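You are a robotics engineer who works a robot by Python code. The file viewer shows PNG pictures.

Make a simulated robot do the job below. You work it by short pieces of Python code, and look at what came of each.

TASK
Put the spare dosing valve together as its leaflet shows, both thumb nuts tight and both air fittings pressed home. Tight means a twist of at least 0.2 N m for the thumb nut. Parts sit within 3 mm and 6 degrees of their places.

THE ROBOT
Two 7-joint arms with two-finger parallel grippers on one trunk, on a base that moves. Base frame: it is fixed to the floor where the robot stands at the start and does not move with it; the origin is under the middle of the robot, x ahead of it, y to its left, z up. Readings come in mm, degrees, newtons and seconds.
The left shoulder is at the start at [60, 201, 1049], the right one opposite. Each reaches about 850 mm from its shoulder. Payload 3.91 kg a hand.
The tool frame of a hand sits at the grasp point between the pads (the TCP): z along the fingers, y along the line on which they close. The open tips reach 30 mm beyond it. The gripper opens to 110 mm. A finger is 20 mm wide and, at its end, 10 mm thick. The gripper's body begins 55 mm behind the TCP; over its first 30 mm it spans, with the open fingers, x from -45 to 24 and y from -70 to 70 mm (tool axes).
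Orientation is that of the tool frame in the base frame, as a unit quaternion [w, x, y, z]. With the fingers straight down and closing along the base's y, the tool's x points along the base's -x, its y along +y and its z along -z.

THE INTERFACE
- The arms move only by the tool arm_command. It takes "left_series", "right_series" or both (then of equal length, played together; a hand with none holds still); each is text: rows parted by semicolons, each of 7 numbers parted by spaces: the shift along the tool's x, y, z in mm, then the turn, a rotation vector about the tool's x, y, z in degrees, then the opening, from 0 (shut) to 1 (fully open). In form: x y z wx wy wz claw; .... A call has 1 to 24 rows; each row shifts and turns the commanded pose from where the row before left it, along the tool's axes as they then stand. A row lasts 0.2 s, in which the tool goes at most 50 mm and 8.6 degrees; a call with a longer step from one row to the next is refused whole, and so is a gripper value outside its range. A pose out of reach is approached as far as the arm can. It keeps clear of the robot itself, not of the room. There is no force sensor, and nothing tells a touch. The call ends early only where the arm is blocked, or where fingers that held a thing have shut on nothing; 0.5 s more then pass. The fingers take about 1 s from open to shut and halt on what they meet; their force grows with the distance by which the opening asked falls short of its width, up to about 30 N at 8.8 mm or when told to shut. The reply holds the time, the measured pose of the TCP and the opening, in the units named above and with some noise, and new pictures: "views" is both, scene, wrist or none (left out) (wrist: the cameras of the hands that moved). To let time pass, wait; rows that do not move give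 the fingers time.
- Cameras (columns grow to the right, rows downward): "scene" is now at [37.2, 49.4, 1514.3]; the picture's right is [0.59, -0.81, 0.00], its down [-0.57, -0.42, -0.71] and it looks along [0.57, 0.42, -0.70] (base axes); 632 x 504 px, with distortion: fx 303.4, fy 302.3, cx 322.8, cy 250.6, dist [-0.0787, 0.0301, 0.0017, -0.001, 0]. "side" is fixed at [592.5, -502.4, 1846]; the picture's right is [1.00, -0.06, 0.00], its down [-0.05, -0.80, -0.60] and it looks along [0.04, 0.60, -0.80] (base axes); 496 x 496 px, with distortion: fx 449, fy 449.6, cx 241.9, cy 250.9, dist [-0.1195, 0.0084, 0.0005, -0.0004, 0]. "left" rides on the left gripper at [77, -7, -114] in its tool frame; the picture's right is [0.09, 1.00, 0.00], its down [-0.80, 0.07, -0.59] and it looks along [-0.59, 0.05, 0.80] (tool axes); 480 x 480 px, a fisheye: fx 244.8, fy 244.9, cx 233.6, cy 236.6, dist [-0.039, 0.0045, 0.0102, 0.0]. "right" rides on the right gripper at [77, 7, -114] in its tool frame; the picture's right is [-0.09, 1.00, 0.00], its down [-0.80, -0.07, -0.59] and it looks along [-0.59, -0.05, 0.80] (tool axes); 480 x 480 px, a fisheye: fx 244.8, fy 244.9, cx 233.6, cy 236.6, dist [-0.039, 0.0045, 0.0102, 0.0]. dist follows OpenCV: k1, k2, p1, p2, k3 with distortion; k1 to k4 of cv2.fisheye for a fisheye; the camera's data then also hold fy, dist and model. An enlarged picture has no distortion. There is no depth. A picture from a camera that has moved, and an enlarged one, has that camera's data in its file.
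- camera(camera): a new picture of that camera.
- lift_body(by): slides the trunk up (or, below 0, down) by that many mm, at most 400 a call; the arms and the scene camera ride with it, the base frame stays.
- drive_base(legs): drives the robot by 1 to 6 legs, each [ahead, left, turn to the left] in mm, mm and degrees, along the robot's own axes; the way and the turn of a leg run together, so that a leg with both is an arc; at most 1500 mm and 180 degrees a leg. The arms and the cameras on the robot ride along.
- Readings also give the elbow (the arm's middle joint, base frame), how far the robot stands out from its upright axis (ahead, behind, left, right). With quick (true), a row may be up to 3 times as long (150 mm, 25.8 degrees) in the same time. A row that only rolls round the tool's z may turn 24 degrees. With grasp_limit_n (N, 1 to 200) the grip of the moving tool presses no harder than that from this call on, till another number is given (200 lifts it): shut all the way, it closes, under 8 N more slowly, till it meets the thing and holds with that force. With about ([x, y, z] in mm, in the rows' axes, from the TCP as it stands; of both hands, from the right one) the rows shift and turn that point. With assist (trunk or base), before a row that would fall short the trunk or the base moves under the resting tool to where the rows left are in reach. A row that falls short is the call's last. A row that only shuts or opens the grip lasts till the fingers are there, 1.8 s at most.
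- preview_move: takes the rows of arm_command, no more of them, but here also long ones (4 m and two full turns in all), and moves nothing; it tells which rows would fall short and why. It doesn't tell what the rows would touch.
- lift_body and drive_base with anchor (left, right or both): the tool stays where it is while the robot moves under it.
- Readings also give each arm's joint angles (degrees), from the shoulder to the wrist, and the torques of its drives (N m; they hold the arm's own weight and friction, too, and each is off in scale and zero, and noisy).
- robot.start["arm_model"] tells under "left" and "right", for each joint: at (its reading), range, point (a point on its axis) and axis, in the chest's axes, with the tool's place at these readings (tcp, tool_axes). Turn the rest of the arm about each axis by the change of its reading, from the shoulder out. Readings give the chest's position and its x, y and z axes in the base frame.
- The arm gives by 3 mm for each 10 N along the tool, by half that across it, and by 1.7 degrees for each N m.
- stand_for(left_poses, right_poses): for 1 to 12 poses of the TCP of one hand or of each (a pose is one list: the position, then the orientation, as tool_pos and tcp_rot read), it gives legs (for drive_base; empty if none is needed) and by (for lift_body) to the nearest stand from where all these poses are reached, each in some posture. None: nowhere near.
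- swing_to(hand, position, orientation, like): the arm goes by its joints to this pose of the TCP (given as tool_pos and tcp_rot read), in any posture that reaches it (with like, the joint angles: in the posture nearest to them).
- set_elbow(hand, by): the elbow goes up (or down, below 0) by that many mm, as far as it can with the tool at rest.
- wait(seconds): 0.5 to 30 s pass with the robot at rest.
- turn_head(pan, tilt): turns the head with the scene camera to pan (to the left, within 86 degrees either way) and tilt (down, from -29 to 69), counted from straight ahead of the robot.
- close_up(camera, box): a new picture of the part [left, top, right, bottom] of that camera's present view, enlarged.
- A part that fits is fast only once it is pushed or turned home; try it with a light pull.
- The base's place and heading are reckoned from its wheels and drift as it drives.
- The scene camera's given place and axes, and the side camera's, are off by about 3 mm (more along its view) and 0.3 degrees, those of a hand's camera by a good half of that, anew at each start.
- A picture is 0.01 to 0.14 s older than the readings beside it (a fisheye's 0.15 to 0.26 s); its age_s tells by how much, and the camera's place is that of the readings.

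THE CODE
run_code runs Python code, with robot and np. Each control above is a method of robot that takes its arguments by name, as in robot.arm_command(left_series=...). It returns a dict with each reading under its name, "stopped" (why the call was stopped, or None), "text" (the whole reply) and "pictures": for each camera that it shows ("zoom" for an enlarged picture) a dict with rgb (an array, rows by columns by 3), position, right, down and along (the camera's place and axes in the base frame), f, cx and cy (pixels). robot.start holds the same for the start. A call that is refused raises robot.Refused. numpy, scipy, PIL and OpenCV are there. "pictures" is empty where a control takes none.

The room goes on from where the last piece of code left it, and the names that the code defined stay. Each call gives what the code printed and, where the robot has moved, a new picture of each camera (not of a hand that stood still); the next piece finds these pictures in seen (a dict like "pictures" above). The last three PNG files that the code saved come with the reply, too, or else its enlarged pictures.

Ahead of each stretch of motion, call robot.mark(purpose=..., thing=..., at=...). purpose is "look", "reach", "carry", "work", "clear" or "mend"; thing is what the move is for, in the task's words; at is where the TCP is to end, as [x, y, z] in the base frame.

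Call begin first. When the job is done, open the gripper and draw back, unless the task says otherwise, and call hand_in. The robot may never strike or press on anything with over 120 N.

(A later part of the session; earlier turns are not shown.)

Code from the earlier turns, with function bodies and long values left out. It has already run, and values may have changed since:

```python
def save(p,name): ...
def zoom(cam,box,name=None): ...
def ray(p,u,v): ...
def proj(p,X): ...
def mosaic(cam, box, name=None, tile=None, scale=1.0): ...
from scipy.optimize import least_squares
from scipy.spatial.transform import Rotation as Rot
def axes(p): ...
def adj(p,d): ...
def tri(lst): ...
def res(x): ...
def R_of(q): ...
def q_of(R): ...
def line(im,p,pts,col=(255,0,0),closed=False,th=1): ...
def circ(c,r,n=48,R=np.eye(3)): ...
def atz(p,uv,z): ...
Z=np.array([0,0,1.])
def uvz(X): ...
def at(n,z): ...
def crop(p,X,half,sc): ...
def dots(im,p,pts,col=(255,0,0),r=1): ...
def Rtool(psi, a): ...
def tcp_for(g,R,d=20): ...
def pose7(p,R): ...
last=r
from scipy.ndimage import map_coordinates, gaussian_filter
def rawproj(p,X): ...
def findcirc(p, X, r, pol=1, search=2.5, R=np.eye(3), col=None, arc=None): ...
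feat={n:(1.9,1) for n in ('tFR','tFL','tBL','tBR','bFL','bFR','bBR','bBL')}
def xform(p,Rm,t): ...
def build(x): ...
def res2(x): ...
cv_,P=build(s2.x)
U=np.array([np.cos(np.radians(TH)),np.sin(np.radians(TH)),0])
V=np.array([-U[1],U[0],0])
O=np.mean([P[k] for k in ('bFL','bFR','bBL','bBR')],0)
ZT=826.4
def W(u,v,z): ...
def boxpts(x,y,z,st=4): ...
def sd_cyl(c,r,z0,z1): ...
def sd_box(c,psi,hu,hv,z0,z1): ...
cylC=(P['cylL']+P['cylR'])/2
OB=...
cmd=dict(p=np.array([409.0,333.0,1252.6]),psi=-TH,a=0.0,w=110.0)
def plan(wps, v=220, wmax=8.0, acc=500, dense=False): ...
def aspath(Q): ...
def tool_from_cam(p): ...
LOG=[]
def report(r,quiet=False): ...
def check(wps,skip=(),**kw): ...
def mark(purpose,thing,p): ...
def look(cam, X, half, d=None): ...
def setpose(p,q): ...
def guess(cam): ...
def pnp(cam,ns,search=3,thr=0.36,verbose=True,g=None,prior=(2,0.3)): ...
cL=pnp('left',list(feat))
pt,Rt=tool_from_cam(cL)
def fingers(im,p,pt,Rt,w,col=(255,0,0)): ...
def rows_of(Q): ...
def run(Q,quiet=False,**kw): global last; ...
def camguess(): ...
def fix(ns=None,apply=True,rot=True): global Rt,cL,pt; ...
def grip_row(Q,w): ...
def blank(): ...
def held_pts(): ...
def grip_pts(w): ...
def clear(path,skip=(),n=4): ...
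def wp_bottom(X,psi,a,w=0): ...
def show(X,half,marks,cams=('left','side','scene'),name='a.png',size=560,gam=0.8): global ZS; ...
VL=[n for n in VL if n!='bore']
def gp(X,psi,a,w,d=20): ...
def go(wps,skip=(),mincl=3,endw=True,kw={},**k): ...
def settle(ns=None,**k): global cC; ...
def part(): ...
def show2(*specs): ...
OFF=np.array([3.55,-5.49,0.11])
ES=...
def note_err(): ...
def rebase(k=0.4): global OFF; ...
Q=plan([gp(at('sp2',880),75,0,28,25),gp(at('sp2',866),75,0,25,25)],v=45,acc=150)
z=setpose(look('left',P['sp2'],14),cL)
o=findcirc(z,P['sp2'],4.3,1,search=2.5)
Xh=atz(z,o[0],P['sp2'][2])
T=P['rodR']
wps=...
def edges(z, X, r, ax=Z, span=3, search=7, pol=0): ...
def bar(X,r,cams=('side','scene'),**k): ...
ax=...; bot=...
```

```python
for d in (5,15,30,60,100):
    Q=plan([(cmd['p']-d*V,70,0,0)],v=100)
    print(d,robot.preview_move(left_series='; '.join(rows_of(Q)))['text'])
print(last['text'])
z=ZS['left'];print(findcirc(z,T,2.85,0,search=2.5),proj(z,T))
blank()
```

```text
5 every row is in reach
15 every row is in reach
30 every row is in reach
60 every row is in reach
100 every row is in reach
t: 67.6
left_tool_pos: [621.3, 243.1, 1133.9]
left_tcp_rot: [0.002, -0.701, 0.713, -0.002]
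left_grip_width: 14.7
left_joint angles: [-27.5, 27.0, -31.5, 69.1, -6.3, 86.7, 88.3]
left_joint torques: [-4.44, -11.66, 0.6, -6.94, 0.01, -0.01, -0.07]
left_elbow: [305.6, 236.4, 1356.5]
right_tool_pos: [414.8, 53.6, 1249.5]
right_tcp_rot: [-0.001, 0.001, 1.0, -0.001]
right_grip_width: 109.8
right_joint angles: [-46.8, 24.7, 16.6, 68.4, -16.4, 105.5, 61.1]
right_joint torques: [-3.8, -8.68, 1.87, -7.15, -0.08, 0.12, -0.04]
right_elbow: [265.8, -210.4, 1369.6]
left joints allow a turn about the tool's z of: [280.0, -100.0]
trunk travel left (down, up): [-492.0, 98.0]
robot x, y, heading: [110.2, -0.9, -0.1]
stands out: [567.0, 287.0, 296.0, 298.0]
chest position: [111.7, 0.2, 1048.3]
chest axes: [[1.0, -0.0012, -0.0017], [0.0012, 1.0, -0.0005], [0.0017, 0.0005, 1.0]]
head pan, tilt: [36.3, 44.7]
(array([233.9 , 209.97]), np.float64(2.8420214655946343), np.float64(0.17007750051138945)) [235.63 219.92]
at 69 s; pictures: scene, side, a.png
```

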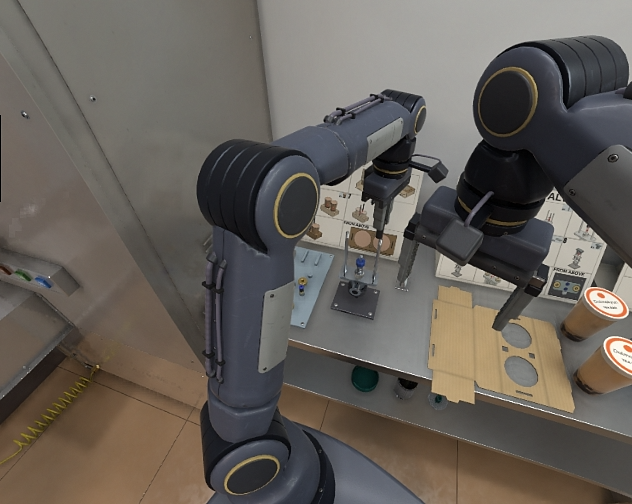

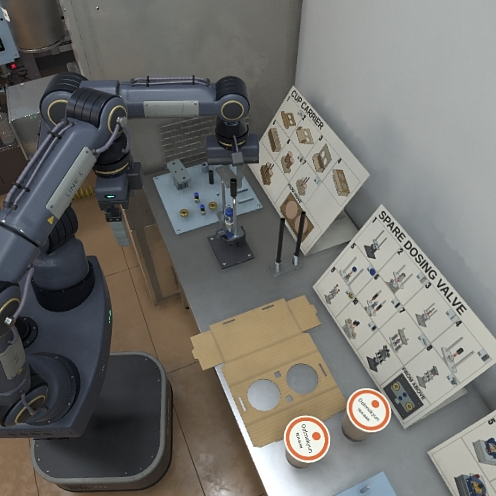

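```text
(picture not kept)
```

```python
def pnp(cam,ns,search=3,thr=0.36,verbose=True,g=None,prior=(2,0.3)):
    g=g or guess(cam);D=[]
    p0=robot.camera(camera=cam)['pictures'][cam];sh=p0['position']-g['position']
    for n in ns:
        uv=rawproj(g,P[n])[0]
        if cam in('left','right') and (np.hypot(uv[0]-240,uv[1]-240)>235 or uv[1]>262): continue
        ft=feat.get(n,(2.85,0))
        try: z=setpose(look(cam,P[n]+sh,ft[0]*1.3+search+2),g)
        except robot.Refused as e: continue
        o=findcirc(z,P[n],*ft,search=search)
        if o and o[2]>(thr if ft[1] else 0.15) and abs(o[1]-ft[0])<(0.4 if ft[1] else 0.15): D.append((n,z,o[0],z['f']/((P[n]-z['position'])@z['along'])))
    def rs(d): return np.r_[np.concatenate([(proj(adj(z,d),P[n])-uv)/ppm/0.1 for n,z,uv,ppm in D]),d[:3]/prior[0],d[3:]/prior[1]]
    o=least_squares(rs,np.zeros(6),loss='soft_l1',f_scale=2)
    if verbose: print(cam,'pnp',o.x,{n:round(float(np.linalg.norm(e))*0.1,2) for (n,*_),e in zip(D,o.fun[:-6].reshape(-1,2))})
    return adj(g,o.x)
def nudge(du,dv,dz=0,v=15,acc=40,**k):
    return run(plan([(cmd['p']+du*U+dv*V+dz*Z,cmd['psi'],cmd['a'],cmd['w'])],v=v,acc=acc),quiet=True,**k)
cmd['p']=cmd['p']+0.6*U+4.5*V;OFF=OFF+0.6*U+4.5*V
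nudge(-0.6,-4.5,0)
settle(VL);top,bot,ax=part()
show(T+[0,0,8],20,[(circ(bot+0.7*ax,7.6,17),(255,0,0)),(circ(T-[0,0,20],3.8,13),(0,255,0))],size=400)
Xb,rs=bar(bot+5*ax,7.6,pol=1);print('spacer',uvz(Xb),rs)
```

```text
t 70.1 cmd [   1.04  -37.1  1134.6 ] read-cmd [-1.85 -1.99 -1.8 ] cam-cmd [-2.58 -2.07 -2.71] rot [-0.14 -0.19  0.34] grip 14.7 
   q [-28.0, 27.3, -31.3, 68.9, -6.2, 86.8, 89.1] tau [-4.8, -11.33, 0.62, -7.17, 0.04, -0.05, -0.02] elbow [-298.   63. 1355.] chest z 1048.3
left pnp [-0.03 -0.73 -0.54  0.12  0.01 -0.  ] {'bFL': 0.03, 'bFR': 0.02, 'bBR': 0.05, 'tFR': 0.01, 'tBR': 0.02}
true-cmd [ 0.31 -3.18 -1.  ] rot [ 0.04 -0.1   0.23] true uvz [   0.3   -40.21 1133.6 ] true-reported [ 2.88 -1.1   1.71]
held top [  -0.22  -40.86 1118.5 ] bottom [  -0.13  -40.85 1069.1 ]
spacer [   0.26  -39.53 1074.1 ] [7.85, 7.85]
at 70 s; pictures: scene, left, side, a.png
```

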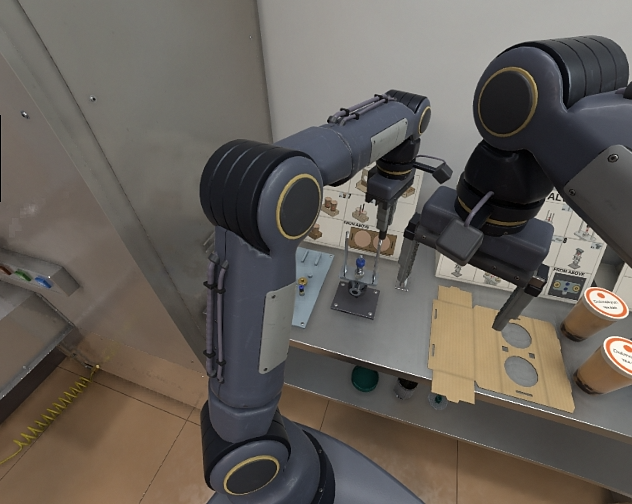

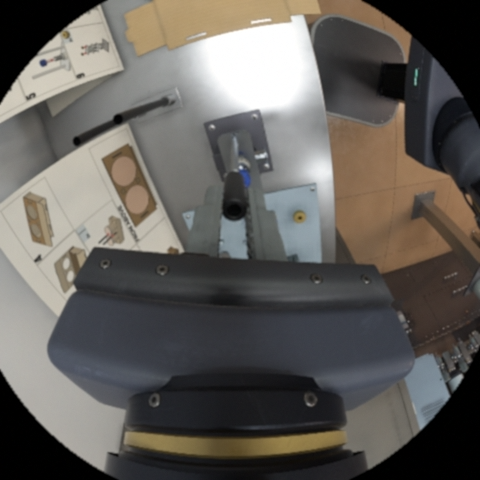

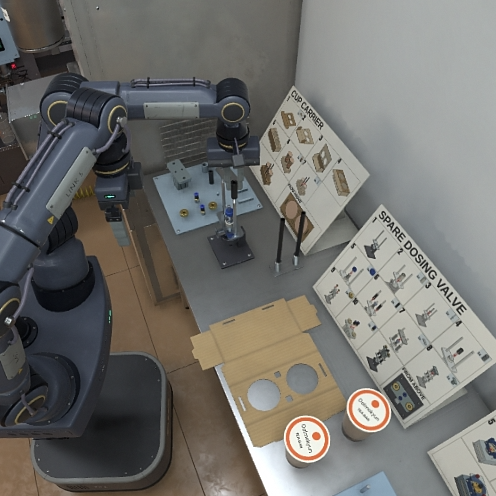

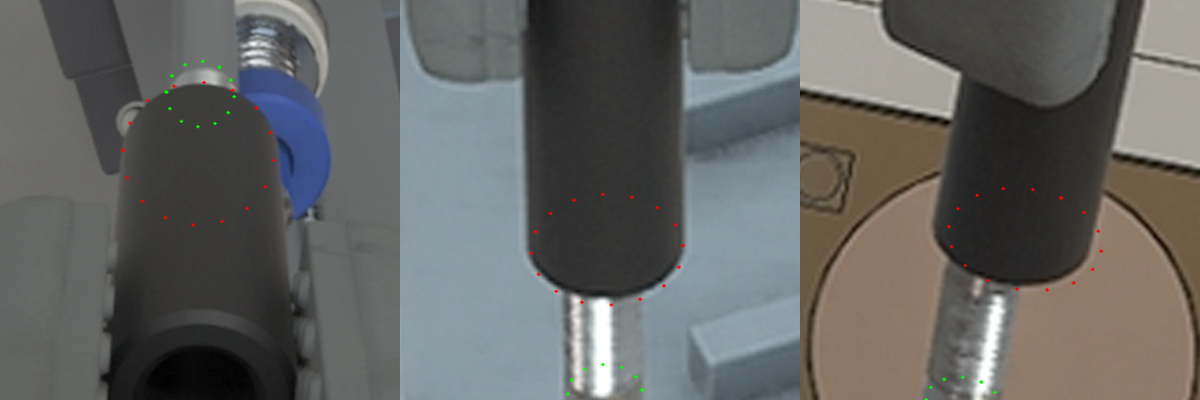

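```python
run(plan([(cmd['p']+1.7*V+0.3*U-0.5*Z,70,0,0),(cmd['p']+1.7*V+0.3*U-11*Z,70,0,0)],v=12,acc=30),quiet=True)
settle(VL);top,bot,ax=part()
show(T+[0,0,0],20,[(circ(bot+0.7*ax,7.6,17),(255,0,0)),(circ(T-[0,0,20],3.8,13),(0,255,0))],size=400)
Xb,rs=bar(bot+5*ax,7.6,pol=1);print('spacer',uvz(Xb),rs)
```

```text
t 72.4 cmd [   1.34  -35.4  1123.6 ] read-cmd [-1.59 -2.59 -1.1 ] cam-cmd [-2.28 -1.72 -1.52] rot [ 0.14 -0.13  0.44] grip 14.7 
   q [-27.8, 27.6, -31.4, 70.6, -6.3, 85.0, 89.1] tau [-5.83, -10.34, 1.49, -7.18, 0.64, -0.34, -0.02] elbow [-296.   61. 1354.] chest z 1048.3
left pnp [ 0.38 -0.58 -0.17  0.08  0.06  0.01] {'bFL': 0.05, 'bFR': 0.02, 'bBR': 0.06, 'tFR': 0.02, 'tBR': 0.05}
true-cmd [ 1.08 -3.99 -1.09] rot [0.31 0.09 0.29] true uvz [   1.08  -39.53 1122.51] true-reported [ 3.36 -2.27  0.43]
held top [   0.53  -40.09 1107.41] bottom [   0.54  -39.81 1058.01]
spacer [   0.43  -38.59 1063.01] [7.85, 7.85]
at 72 s; pictures: scene, left, side, a.png
```

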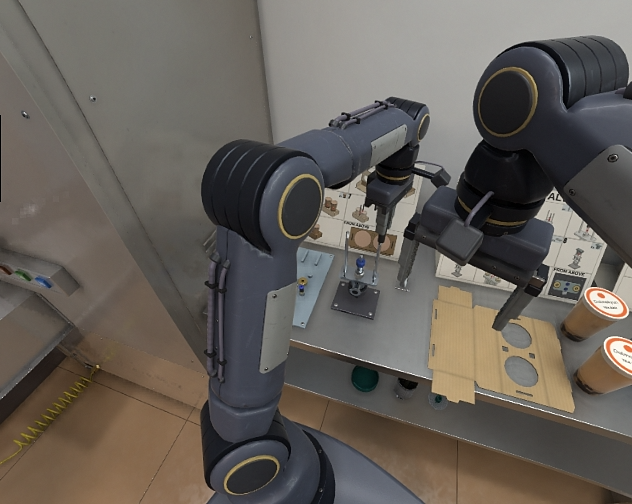

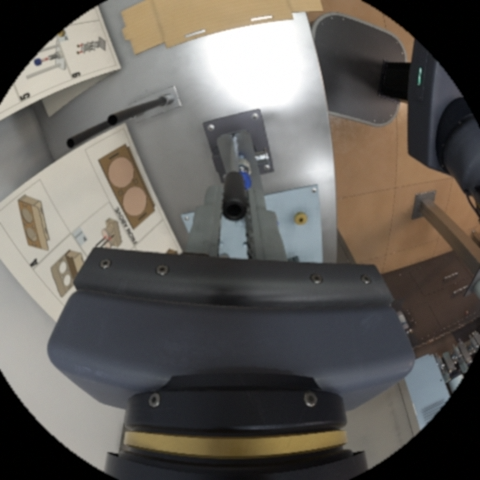

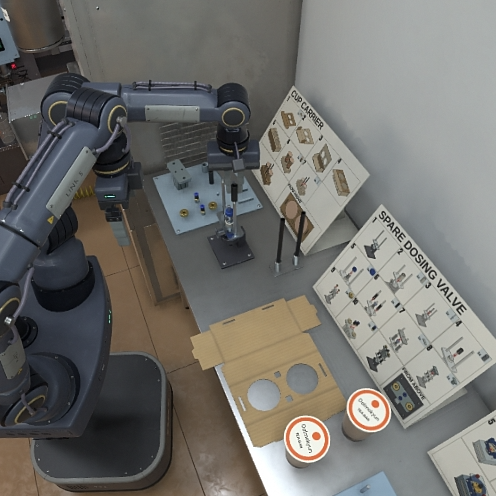

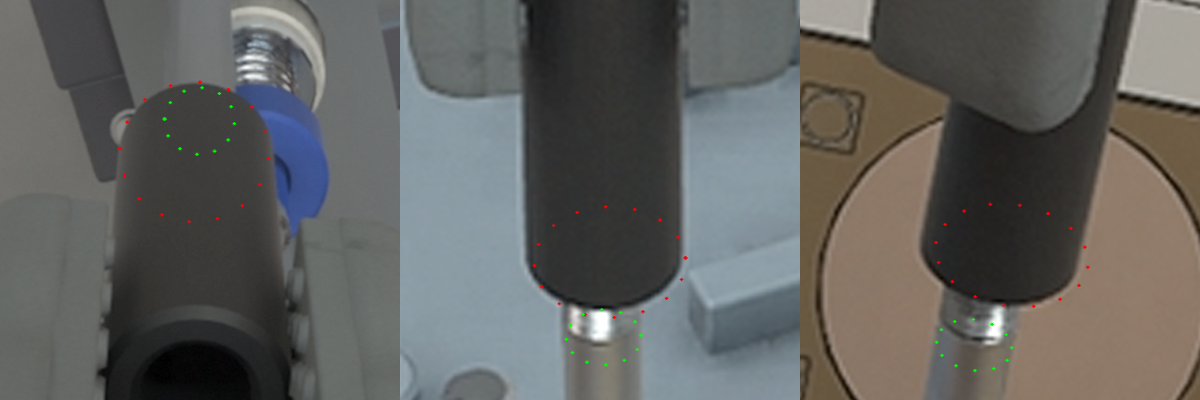

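```python
run(plan([(cmd['p']+1.0*V-5*Z,70,0,0),(cmd['p']+1.6*V-104.5*Z,70,0,0)],v=60,acc=100),quiet=True)
settle(VL);top,bot,ax=part()
show(bot+[0,0,15],40,[(circ(bot+0.7*ax,7.6,17),(255,0,0))],size=400)
Xb,rs=bar(bot+8*ax,7.6,pol=1);print('spacer',uvz(Xb),rs)
```

```text
t 75.6 cmd [   1.34  -33.8  1019.1 ] read-cmd [-1.87 -3.51 -1.3 ] cam-cmd [-1.04 -1.74 -1.84] rot [-0.16 -0.21  0.4 ] grip 14.7 
   q [-23.9, 31.4, -30.9, 84.0, -4.8, 67.1, 87.9] tau [-4.74, -12.55, 0.33, -7.05, -0.04, -0.08, -0.02] elbow [-277.   54. 1342.] chest z 1048.3
left pnp [ 0.12 -0.02  0.03 -0.    0.02 -0.01] {'bFR': 0.08, 'bBR': 0.14, 'tFR': 0.03, 'tBR': 0.07}
true-cmd [ 1.26 -3.97 -0.93] rot [0.06 0.01 0.25] true uvz [   1.25  -37.96 1018.17] true-reported [ 2.31 -2.23  0.91]
held top [   0.7   -38.6  1003.07] bottom [  0.71 -38.55 953.67]
spacer [  0.84 -37.6  961.67] [7.62, 7.85]
at 76 s; pictures: scene, left, side, a.png
```

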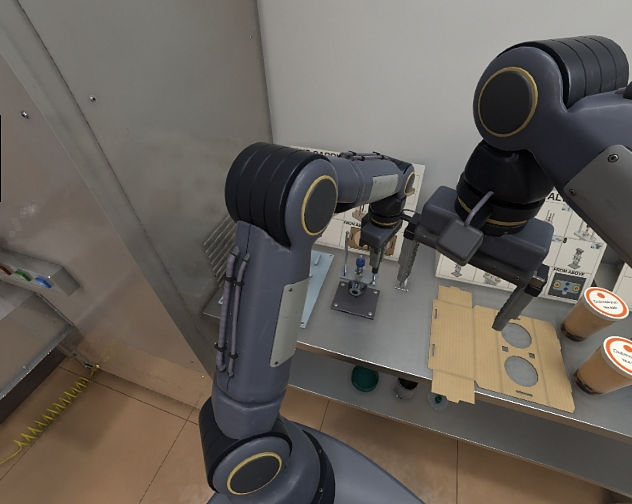

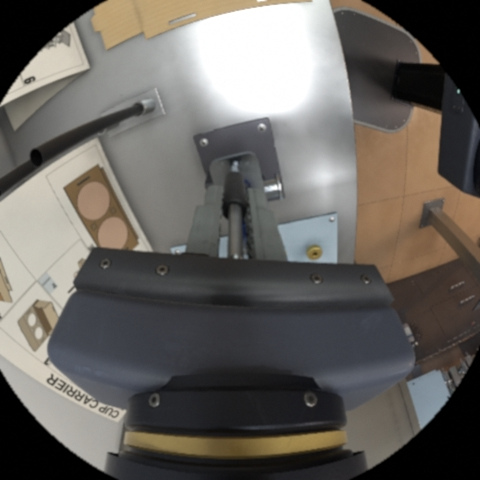

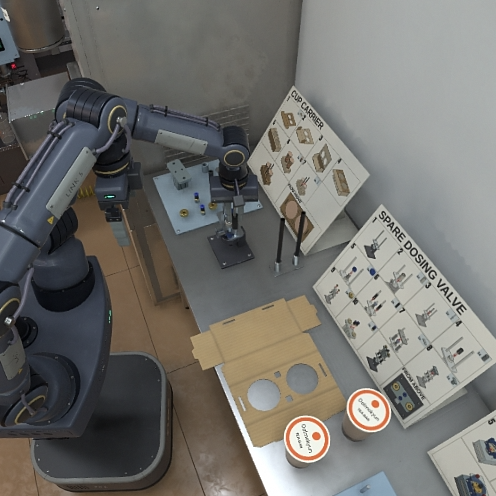

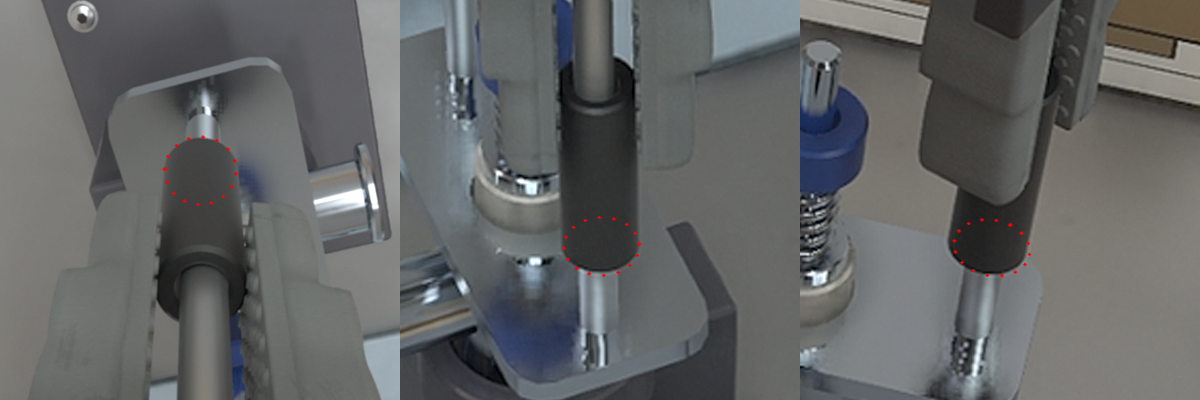

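```python
EV=np.array([2.85,-5.11,0.0])+1.4*V+0.5*U;ET=np.array([2.85,-5.3,1.4])
def setoff(E):
    global OFF
    cmd['p']=cmd['p']+E-OFF;OFF=np.array(E)
def shifted(wps,E,k):
    # the first k waypoints are meant for a region with offset E
    return [(w[0]+(OFF-E if i<k else 0),)+tuple(w[1:]) for i,w in enumerate(wps)]
mark('clear','first black spacer',cmd['p']+[0,0,90])
run(grip_row([],28),quiet=True);held={}
OB['spR']=sd_cyl(P['rodR'],7.8,930,980)
setoff(ET)
mark('reach','second black spacer',gp(at('sp1',866),75,0,28,25)[0])
wps=shifted([gp(at('rodR',1072),70,0,28,25),gp(W(8,25,1100),71,0,28,25),gp(W(30,200,1020),74,0,28,25),gp(at('sp1',925),75,0,28,25),gp(at('sp1',887),75,0,28,25)],EV,1)
go(wps,v=200,acc=320,endw=False,kw=dict(quiet=True))
settle();note_err()
print('top in tool',Rt.T@(P['sp1']-pt))
show2((W(0,-20,960),40,[(circ(at('rodR',979.9),7.2,17),(0,255,0))],('side','scene')),(at('sp1',868),25,[(circ(P['sp1'],7.3,17),(255,0,0))],('left',)))
```

```text
16 rows; clearance [('sp1', 8.8), ('rodR', 9.6), ('spR', 11.5), ('spring_in', 18.8)] every row is in reach
t 81.3 cmd [ 39.62 263.72 912.  ] read-cmd [-1.83  0.69 -1.  ] cam-cmd [-1.38  1.76 -0.71] rot [-0.05 -0.18  0.02] grip 28.0 
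   q [16.7, 37.6, -33.5, 74.8, 5.9, 58.4, 49.5] tau [-4.87, -16.55, -0.35, -6.16, 0.06, -0.03, -0.02] elbow [-207.  149. 1280.] chest z 1048.3
left pnp [ 0.02 -0.07 -0.06  0.02  0.02 -0.02] {'cylL': 0.06, 'cylR': 0.1, 'cylF': 0.06, 'cylB': 0.04, 'fit1': 0.08, 'sp1': 0.07}
true-cmd [ 0.65 -1.27  0.44] rot [ 0.   -0.13 -0.1 ] true uvz [ 39.82 262.31 912.44] true-reported [ 2.02 -3.03  1.15]
E [ 3.5  -6.57  1.84] mean [ 2.92 -4.98  0.78]
top in tool [-1.31  0.65 36.66]
at 81 s; pictures: scene, left, side, a.png
```

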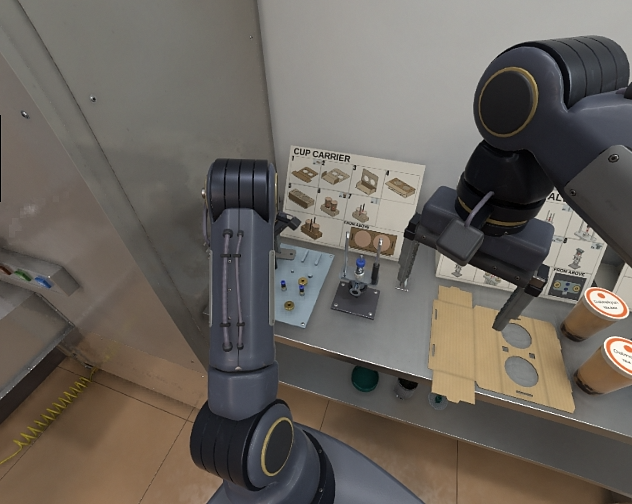

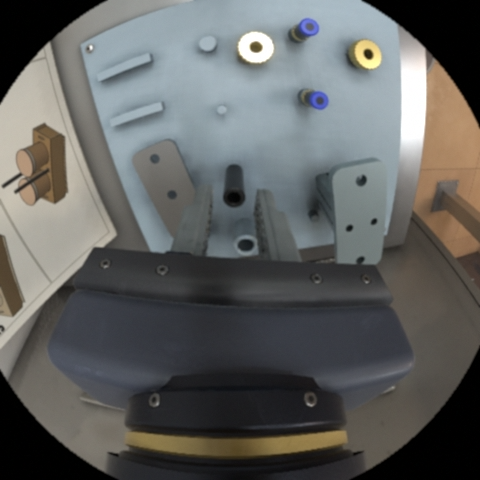

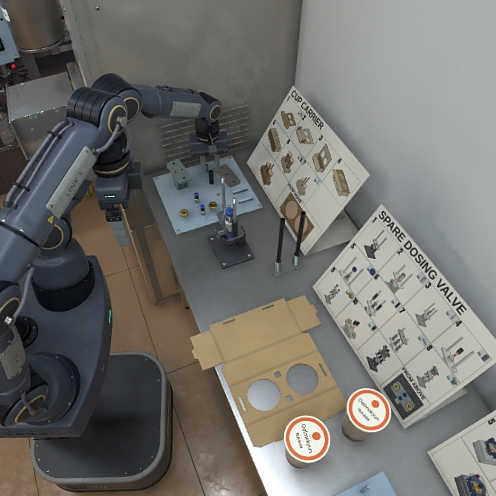

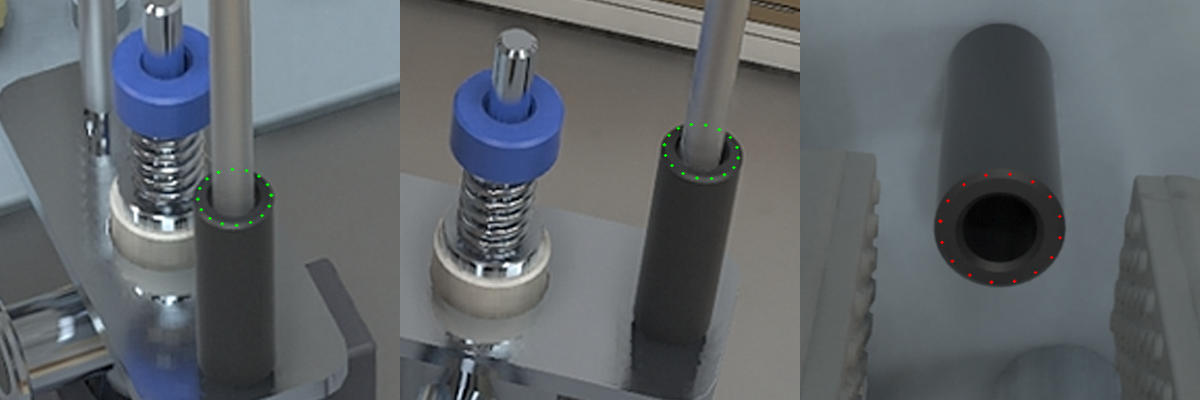

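```python
ET=np.array([3.0,-5.8,1.5]);setoff(ET)
Q=plan([gp(at('sp1',880),75,0,28,25),gp(at('sp1',866.5),75,0,25,25)],v=45,acc=150)
run(grip_row(Q,0),grasp_limit_n=15)
feat.pop('sp1')
fix(apply=False);note_err()
z=setpose(look('left',P['sp1'],14),cL);o=findcirc(z,P['sp1'],4.4,1,search=2.5);Xh=atz(z,o[0],P['sp1'][2]-0.6)+[0,0,0.6];print(o,uvz(Xh),uvz(P['sp1']),'in tool',Rt.T@(Xh-pt))
assert 13.5<last['left_grip_width']<16
held=dict(top=Rt.T@(Xh-pt),ax=np.array([0,0,-1.]),L=49.4,r=7.8)
del OB['sp1'];p0=cmd['p']+EV-ET;setoff(EV)
T=P['rodL']
wps=[(p0+[0,0,50],75,0,0),wp_bottom(W(26,185,1030),73,0),wp_bottom(W(7,80,1096),70,0),wp_bottom(T+[0,0,19],70,0),wp_bottom(T+[0,0,4],70,0)]
mark('carry','second black spacer onto the left rod',wp_bottom(T+[0,0,-112],70,0)[0])
go(wps,skip=('tray',),v=190,acc=200,endw=False,kw=dict(quiet=True))
settle(VL+['rodR']);note_err()
top,bot,ax=part()
show(T+[0,0,8],20,[(circ(bot+0.7*ax,7.8,17),(255,0,0)),(circ(T-[0,0,20],3.8,13),(0,255,0))],size=400)
Xb,rs=bar(bot+5*ax,7.8,pol=1);print('spacer',uvz(Xb),rs)
```

```text
t 83.1 cmd [ 39.62 263.72 891.5 ] read-cmd [-1.53  2.59 -2.6 ] cam-cmd [-1.76  3.   -2.95] rot [-0.27  0.06  0.1 ] grip 15.1 
   q [18.2, 39.9, -32.7, 74.7, 6.8, 56.4, 48.8] tau [-4.69, -16.57, -0.48, -6.32, 0.09, -0.08, -0.03] elbow [-195.  153. 1269.] chest z 1048.3
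left pnp [-0.02  0.04 -0.04 -0.02  0.   -0.01] {'cylR': 0.07, 'cylF': 0.02, 'cylB': 0.07, 'fit1': 0.03}
true-cmd [ 1.15  0.3  -1.18] rot [-0.36  0.12 -0.02] true uvz [ 40.81 263.64 890.32] true-reported [ 2.91 -2.69  1.78]
E [ 4.15 -5.5   0.32] mean [ 3.14 -5.07  0.76]
(array([259.45, 265.12]), np.float64(4.528694604641866), np.float64(0.3776143572150241)) [ 40.44 263.84 875.78] [ 39.62 263.72 875.78] in tool [-0.19  0.36 14.54]
16 rows; clearance [('rodL', 5.6), ('plate', 30.3), ('holder', 35.2), ('cyl', 42.7)] every row is in reach
t 87.2 cmd [   0.58   37.7  1133.54] read-cmd [-2.54  0.15  0.26] cam-cmd [-3.6   1.27 -0.68] rot [ 0.05 -0.04  0.06] grip 15.0 
   q [-22.7, 21.8, -33.5, 72.1, -8.1, 86.3, 80.5] tau [-4.51, -9.95, 0.92, -7.24, 0.04, -0.04, -0.01] elbow [-308.   95. 1359.] chest z 1048.7
left pnp [-0.69 -0.    0.04 -0.   -0.09 -0.02] {'bFL': 0.11, 'bBL': 0.05, 'bBR': 0.06, 'tFR': 0.08, 'tBR': 0.05, 'fit2': 0.16}
true-cmd [-0.5  -0.52  0.98] rot [ 0.05  0.14 -0.1 ] true uvz [  -0.07   37.36 1134.52] true-reported [ 3.1  -1.79  1.65]
E [ 2.37 -4.15  0.98] mean [ 3.   -5.    0.91]
held top [  -0.37   37.69 1119.98] bottom [  -0.47   37.77 1070.58]
spacer [  -0.29   38.1  1075.58] [7.7, 7.85]
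at 87 s; pictures: scene, left, side, a.png
```

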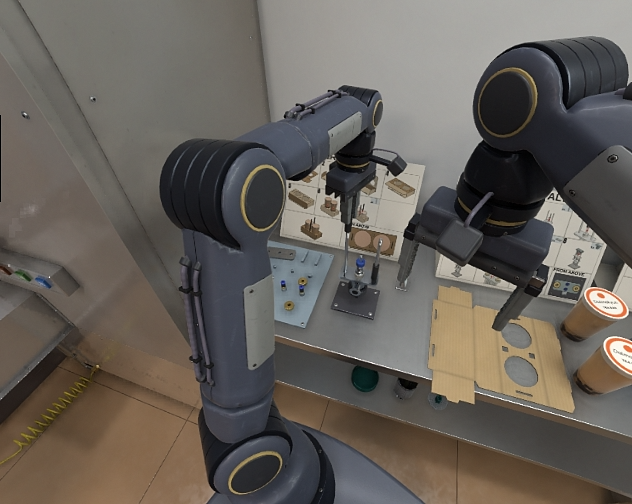

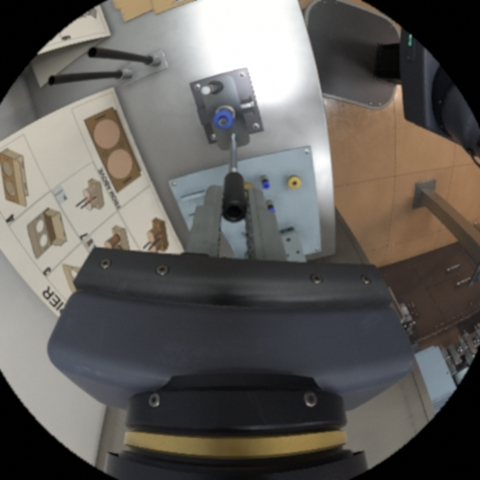

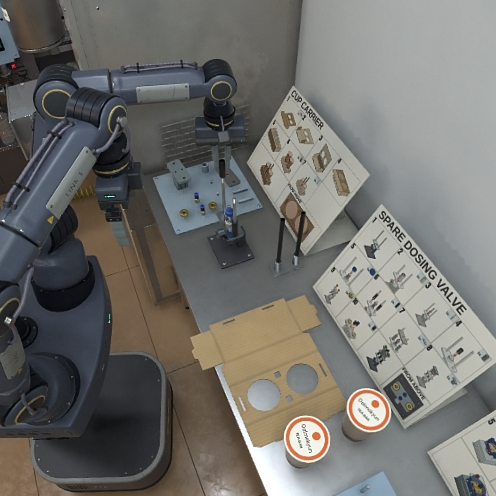

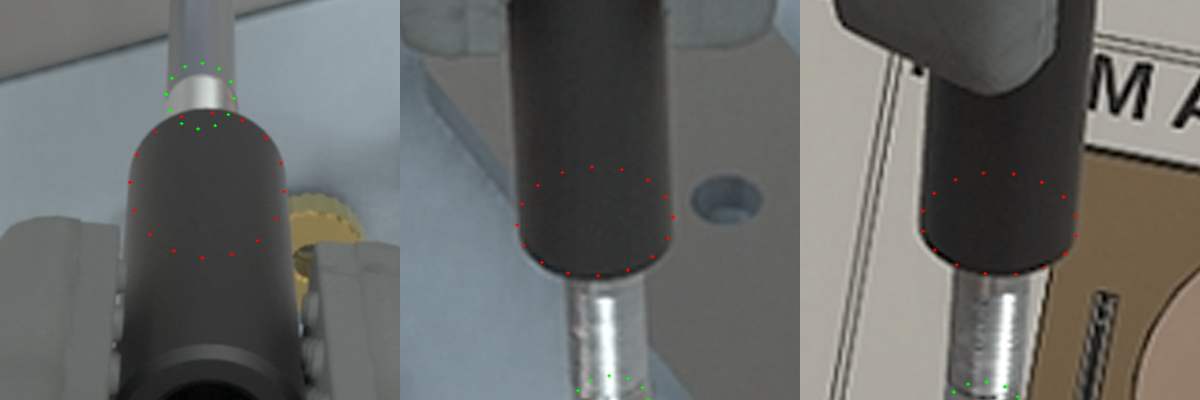

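```python
tau0=np.array(LOG[-1]['r']['left_joint torques'])
r=run(plan([(cmd['p']+0.3*U-1*Z,70,0,0),(cmd['p']+0.3*U-11*Z,70,0,0)],v=14,acc=40),quiet=True)
dt=np.array(r['left_joint torques'])-tau0;print(dt)
if abs(dt[1])<2.5 and abs(dt[4])<0.9 and abs(dt[5])<0.9:
    run(plan([(cmd['p']-104.5*Z,70,0,0)],v=60,acc=100),quiet=True)
settle(VL);top,bot,ax=part()
show(bot+[0,0,15],40,[(circ(bot+0.7*ax,7.8,17),(255,0,0))],size=400)
```

```text
[-0.35 -0.52 -0.03  0.4  -0.04 -0.07  0.03]
t 91.8 cmd [   0.88   37.7  1018.04] read-cmd [-2.92  0.55 -0.84] cam-cmd [-2.57  0.89 -0.59] rot [0.11 0.05 0.08] grip 15.0 
   q [-18.2, 26.4, -33.1, 87.0, -6.2, 66.2, 79.5] tau [-6.15, -10.44, 2.07, -6.12, 0.85, -0.15, -0.01] elbow [-287.   83. 1350.] chest z 1048.7
left pnp [ 0.16 -0.31 -0.06  0.05  0.01  0.02] {'bFL': 0.02, 'tFR': 0.01, 'tBR': 0.01}
true-cmd [ 0.13 -0.82  0.49] rot [0.18 0.15 0.  ] true uvz [   0.74   36.88 1018.53] true-reported [ 2.71 -1.71  1.08]
held top [   0.44   37.24 1003.99] bottom [  0.37  37.43 954.59]
at 92 s; pictures: scene, left, side, a.png
```

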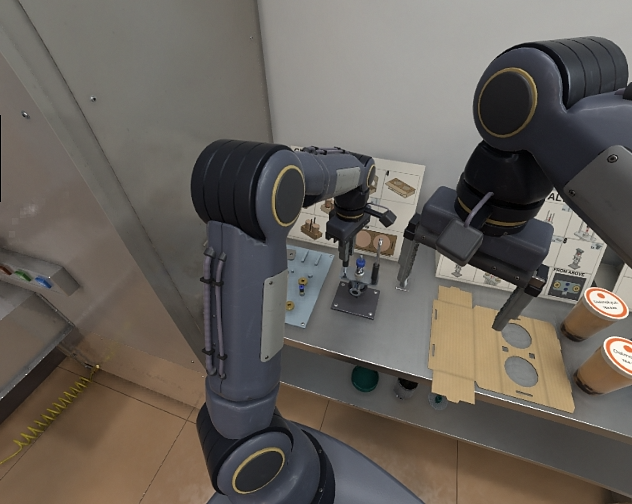

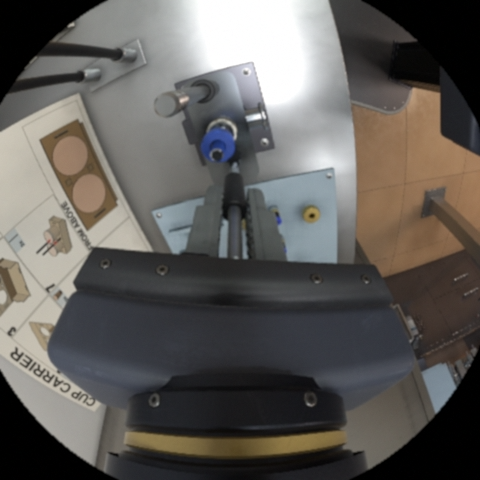

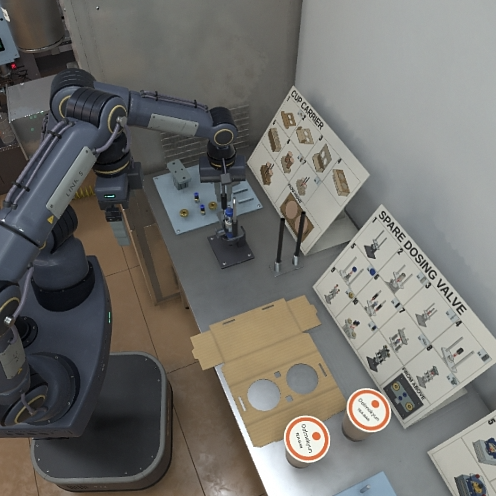

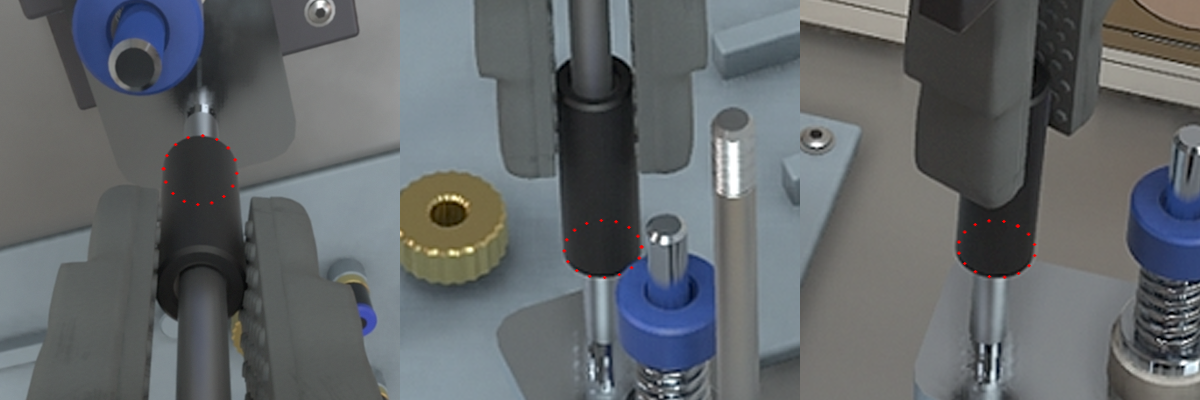

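```python
mark('clear','second black spacer',cmd['p']+[0,0,90])
run(grip_row([],30),quiet=True);held={}
OB['spL']=sd_cyl(P['rodL'],7.8,930,980);OB['plate']=sd_box(P['plM'],8.3,23.6,51,ZT,832);OB['cyl']=sd_box(cylC,7.3,23.6,51,879,889);OB['flange']=sd_box(O,0,23.6,51,820,930.5)
ET=np.array([3.4,-6.0,1.2]);setoff(ET)
plC=(P['plL']+P['plR']+P['plM'])/3
mark('reach','grey plate',gp(np.r_[plC[:2],826.8],98.3,0,62,30)[0])
wps=shifted([gp(at('rodL',1076),70,0,32,25),gp(W(22,95,1096),77,0,45,25),gp(W(85,240,1000),95,0,60,25),gp(np.r_[plC[:2],885],98.3,0,62,30),gp(np.r_[plC[:2],842],98.3,0,62,30)],EV,1)
go(wps,v=200,acc=320,endw=False,kw=dict(quiet=True))
settle();note_err()
show2((W(0,15,960),45,[(circ(at('rodL',979.9),7.2,17),(0,255,0))],('scene',)),(plC,60,[(circ(P[n],4.4,13),(255,0,0)) for n in ('plL','plM','plR')],('left','side')))
for n in ('plL','plM','plR'):
    z=setpose(look('left',P[n],12),cL);o=findcirc(z,P[n],4.4,1,search=2.5);Xh=atz(z,o[0],P[n][2]);print(n,o[1:],uvz(Xh),uvz(P[n]),'in tool',Rt.T@(Xh-pt))
```

```text
16 rows; clearance [('rodL', 9.2), ('spL', 11.4), ('plate', 12.4), ('tray', 15.6)] every row is in reach
t 96.9 cmd [ 98.65 272.31 872.  ] read-cmd [-2.66  4.25 -0.2 ] cam-cmd [-2.81  4.41 -1.75] rot [-0.21 -0.16 -0.07] grip 59.9 
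   q [21.8, 51.1, -33.9, 56.5, 12.4, 63.9, 71.4] tau [-5.81, -20.06, -0.87, -6.4, 0.04, -0.04, -0.03] elbow [-158.  149. 1212.] chest z 1048.7
left pnp [-0.    0.01  0.    0.    0.   -0.  ] {'cylR': 0.0}
true-cmd [-3.45  1.88 -0.9 ] rot [-0.25 -0.12  0.  ] true uvz [ 95.99 275.2  871.1 ] true-reported [-0.65 -2.53  0.85]
E [-0.05 -4.12  0.3 ] mean [ 2.61 -4.83  0.93]
plL (np.float64(4.420404750795261), np.float64(0.3214984690792841)) [ 91.26 310.28 831.9 ] [ 93.17 309.72 831.9 ] in tool [-35.58  -0.39  39.03]
plM (np.float64(4.333693378935379), np.float64(0.20640447837617085)) [ 96.64 272.79 831.9 ] [ 98.73 272.34 831.9 ] in tool [ 2.29 -0.3  39.21]
plR (np.float64(4.336270254115788), np.float64(0.33881409557903114)) [101.93 236.04 831.9 ] [104.05 234.87 831.9 ] in tool [39.42 -0.22 39.39]
at 97 s; pictures: scene, left, side, a.png
```

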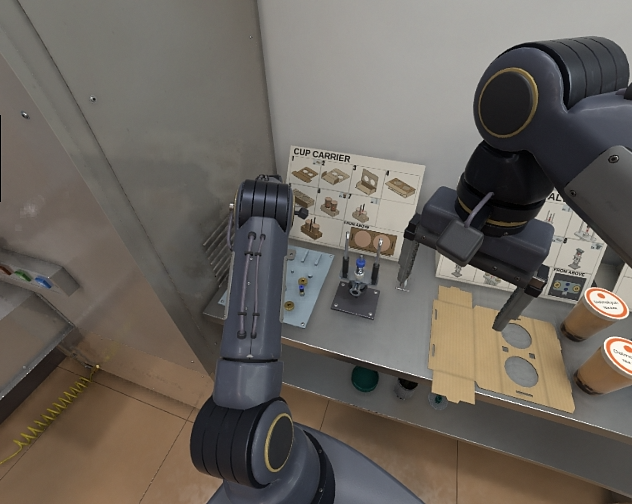

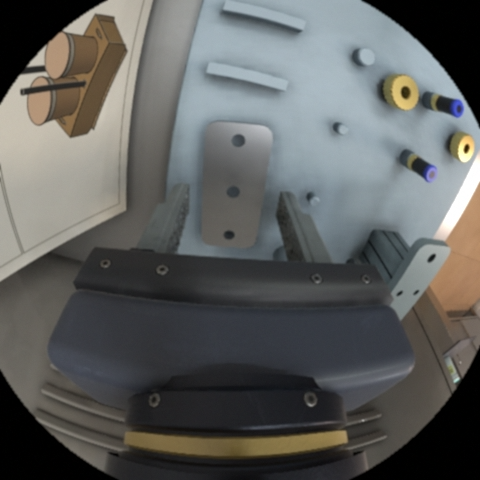

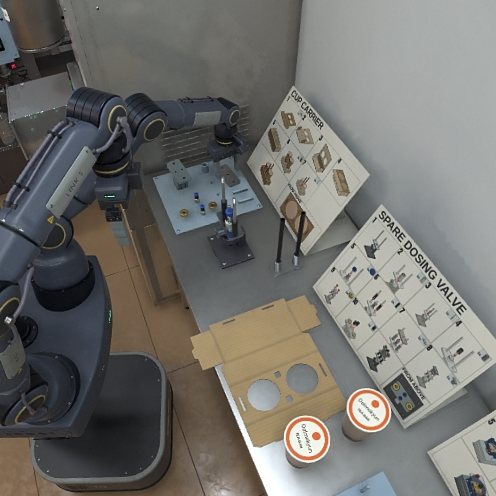

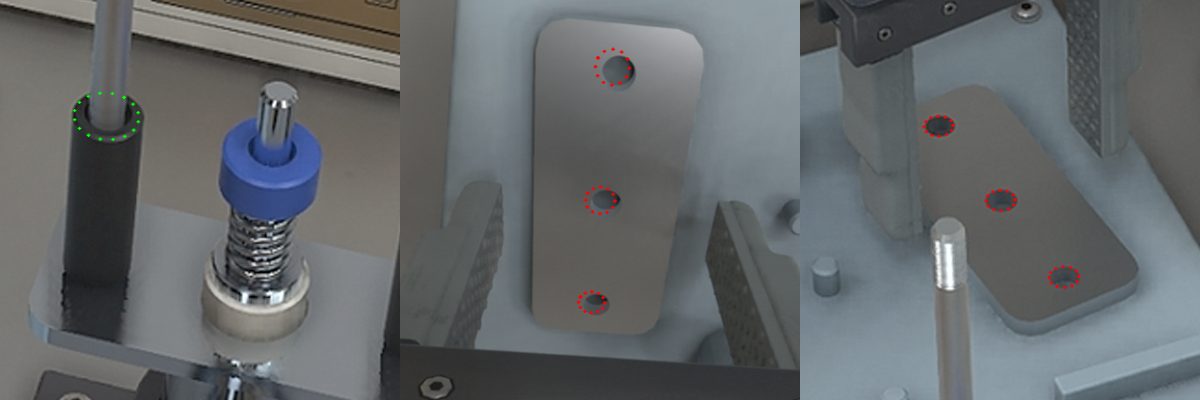

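```python
def fix(ns=None,apply=False,thr=0.28):
    global cL,pt,Rt
    ns=ns or list(feat)
    cL=pnp('left',ns,search=4,verbose=False,prior=(3,0.3),thr=thr,g=camguess())
    cL=pnp('left',ns,search=1.2,g=cL,prior=(3,0.3),thr=thr)
    pt,Rt=tool_from_cam(cL);e=pt-cmd['p'];er=np.degrees(Rot.from_matrix(Rt@Rtool(cmd['psi'],cmd['a']).T).as_rotvec())
    print('true-cmd',e,'rot',er,'true uvz',uvz(pt),'true-reported',pt-LOG[-1]['pc'])
def inhand(X,r,pol=1,search=2.5):
    z=setpose(look('left',X,r*1.3+search+5),cL);o=findcirc(z,X,r,pol,search=search);Xh=atz(z,o[0],X[2]);print('r %.2f s %.2f'%o[1:],uvz(Xh),'in tool',Rt.T@(Xh-pt));return Rt.T@(Xh-pt)
ES.pop();fix();note_err()
assert np.linalg.norm(pt-cmd['p'])<3
setoff(0.5*ET+0.5*np.array(ES[-1]))
tau0=np.array(LOG[-1]['r']['left_joint torques'])
Q=plan([gp(np.r_[plC[:2],826.7],98.4,0,56,30)],v=25,acc=60)
run(grip_row(Q,0),grasp_limit_n=25)
fix([n for n in feat if not n.startswith('pl')])
hh=[inhand(P[n],4.4) for n in ('plL','plM','plR')]
show(plC,45,[(circ(P[n],4.4,13),(255,0,0)) for n in ('plL','plM','plR')],('left','side'))
```

```text
left pnp [-0.03  0.02  0.15 -0.04 -0.04 -0.02] {'cylR': 0.08, 'fit1': 0.04, 'plL': 0.15, 'plR': 0.12}
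true-cmd [-1.01  1.56  0.19] rot [-0.59 -0.18 -0.06] true uvz [ 98.2  274.12 872.19] true-reported [ 1.8  -2.84  1.94]
E [ 2.39 -4.44  1.39] mean [ 2.86 -4.86  1.04]
t 99.3 cmd [ 98.65 272.31 856.7 ] read-cmd [-2.16  2.25 -0.4 ] cam-cmd [-3.51  3.65 -1.59] rot [ 0.05  0.08 -0.07] grip 43.7 
   q [22.2, 52.6, -33.7, 56.5, 12.6, 62.5, 71.7] tau [-5.47, -18.47, -0.69, -5.6, 0.12, -0.67, -0.04] elbow [-152.  146. 1209.] chest z 1048.8
left pnp [ 0.   -0.02  0.   -0.   -0.    0.  ] {'fit1': 0.0}
true-cmd [-0.78  0.26  0.84] rot [-0.    0.03 -0.01] true uvz [ 98.   272.81 857.54] true-reported [ 2.73 -3.38  2.43]
r 4.46 s 0.36 [ 92.26 309.88 831.9 ] in tool [-37.5    0.26  25.65]
r 4.14 s 0.20 [ 97.7  271.85 831.9 ] in tool [ 0.91  0.43 25.64]
r 4.35 s 0.30 [102.99 235.02 831.9 ] in tool [38.12  0.57 25.63]
at 99 s; pictures: scene, left, side, a.png
```

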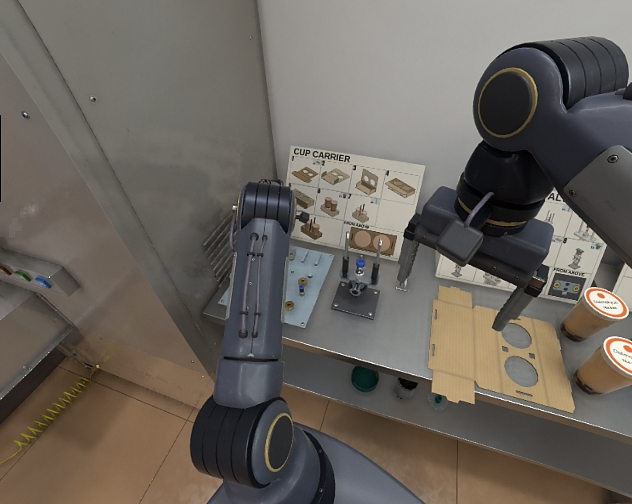

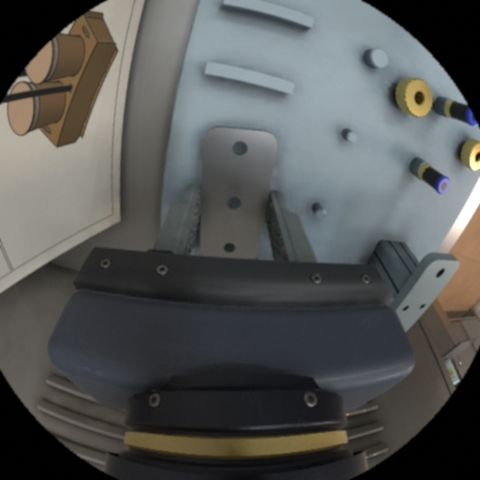

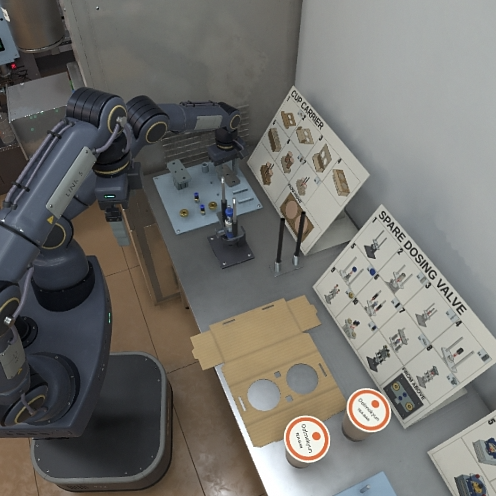

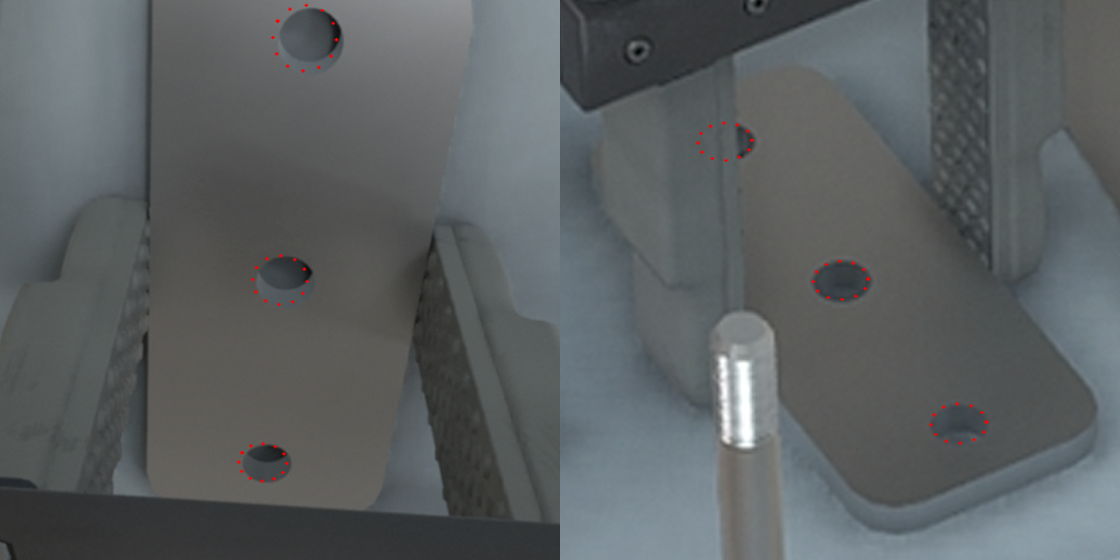

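```python
for n in ('plL','plM','plR'): feat.pop(n)
held=dict(top=(hh[0]+hh[2])/2,ax=np.array([0,0,-1.]),L=5.5,r=22,w=44.5,holes=[hh[0],hh[2]]);held['pts']=boxpts((-50,50),(-22,22),(0,5.5),4)+held['top']
del OB['plate'];p0=cmd['p']+EV-OFF;setoff(EV)
T=(P['rodL']+P['rodR'])/2
wps=[(p0+[0,0,50],98.4,0,0),wp_bottom(W(70,205,1030),96,0),wp_bottom(W(14,50,1100),91,0),wp_bottom(T+[0,0,20],90.25,0),wp_bottom(T+[0,0,4],90.25,0)]
mark('carry','grey plate onto the rods',wp_bottom(T+[0,0,-82],90.25,0)[0])
go(wps,skip=('tray',),v=170,acc=180,endw=False,kw=dict(quiet=True))
settle(VL);note_err()
top,bot,ax=part()
H=[pt+Rt@h for h in held['holes']]
for h in H: inhand(h,4.4)
marks=[(circ(h,4.4,13),(255,0,0)) for h in H]+[(circ(P[n]-[0,0,k],3.8,13),(0,255,0)) for n in ('rodL','rodR') for k in (30,)]
show(T,60,marks,size=600)
```

```text
19 rows; clearance [('rodL', 4.2), ('rodR', 4.2), ('holder', 19.2), ('bar1', 26.2)] every row is in reach
t 103.9 cmd [   0.8     0.44 1100.74] read-cmd [-3.74  0.15  1.16] cam-cmd [-3.3   0.69  0.89] rot [-0.12 -0.23  0.15] grip 43.7 
   q [-28.3, 25.7, -38.2, 76.3, -4.3, 80.3, 103.0] tau [-4.96, -11.15, 0.64, -7.84, 0.05, -0.04, -0.01] elbow [-303.   71. 1361.] chest z 1049.1
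left pnp [-0.05 -0.32 -0.19  0.04 -0.01  0.  ] {'bFR': 0.02, 'bBR': 0.06, 'tFR': 0.05, 'tBR': 0.06}
true-cmd [ 0.17 -2.06  0.84] rot [ 0.21  0.1  -0.01] true uvz [   0.3    -1.57 1101.57] true-reported [ 3.47 -2.76 -0.06]
E [ 3.04 -5.69  0.84] mean [ 2.78 -4.95  1.03]
held top [  -0.12   -1.78 1075.94] bottom [  -0.13   -1.76 1070.44]
r 3.66 s 0.16 [  -0.03   36.96 1076.08] in tool [-38.44   0.16  25.65]
r 4.49 s 0.28 [   0.01  -39.5  1075.8 ] in tool [38.03  0.44 25.63]
at 104 s; pictures: scene, left, side, a.png
```

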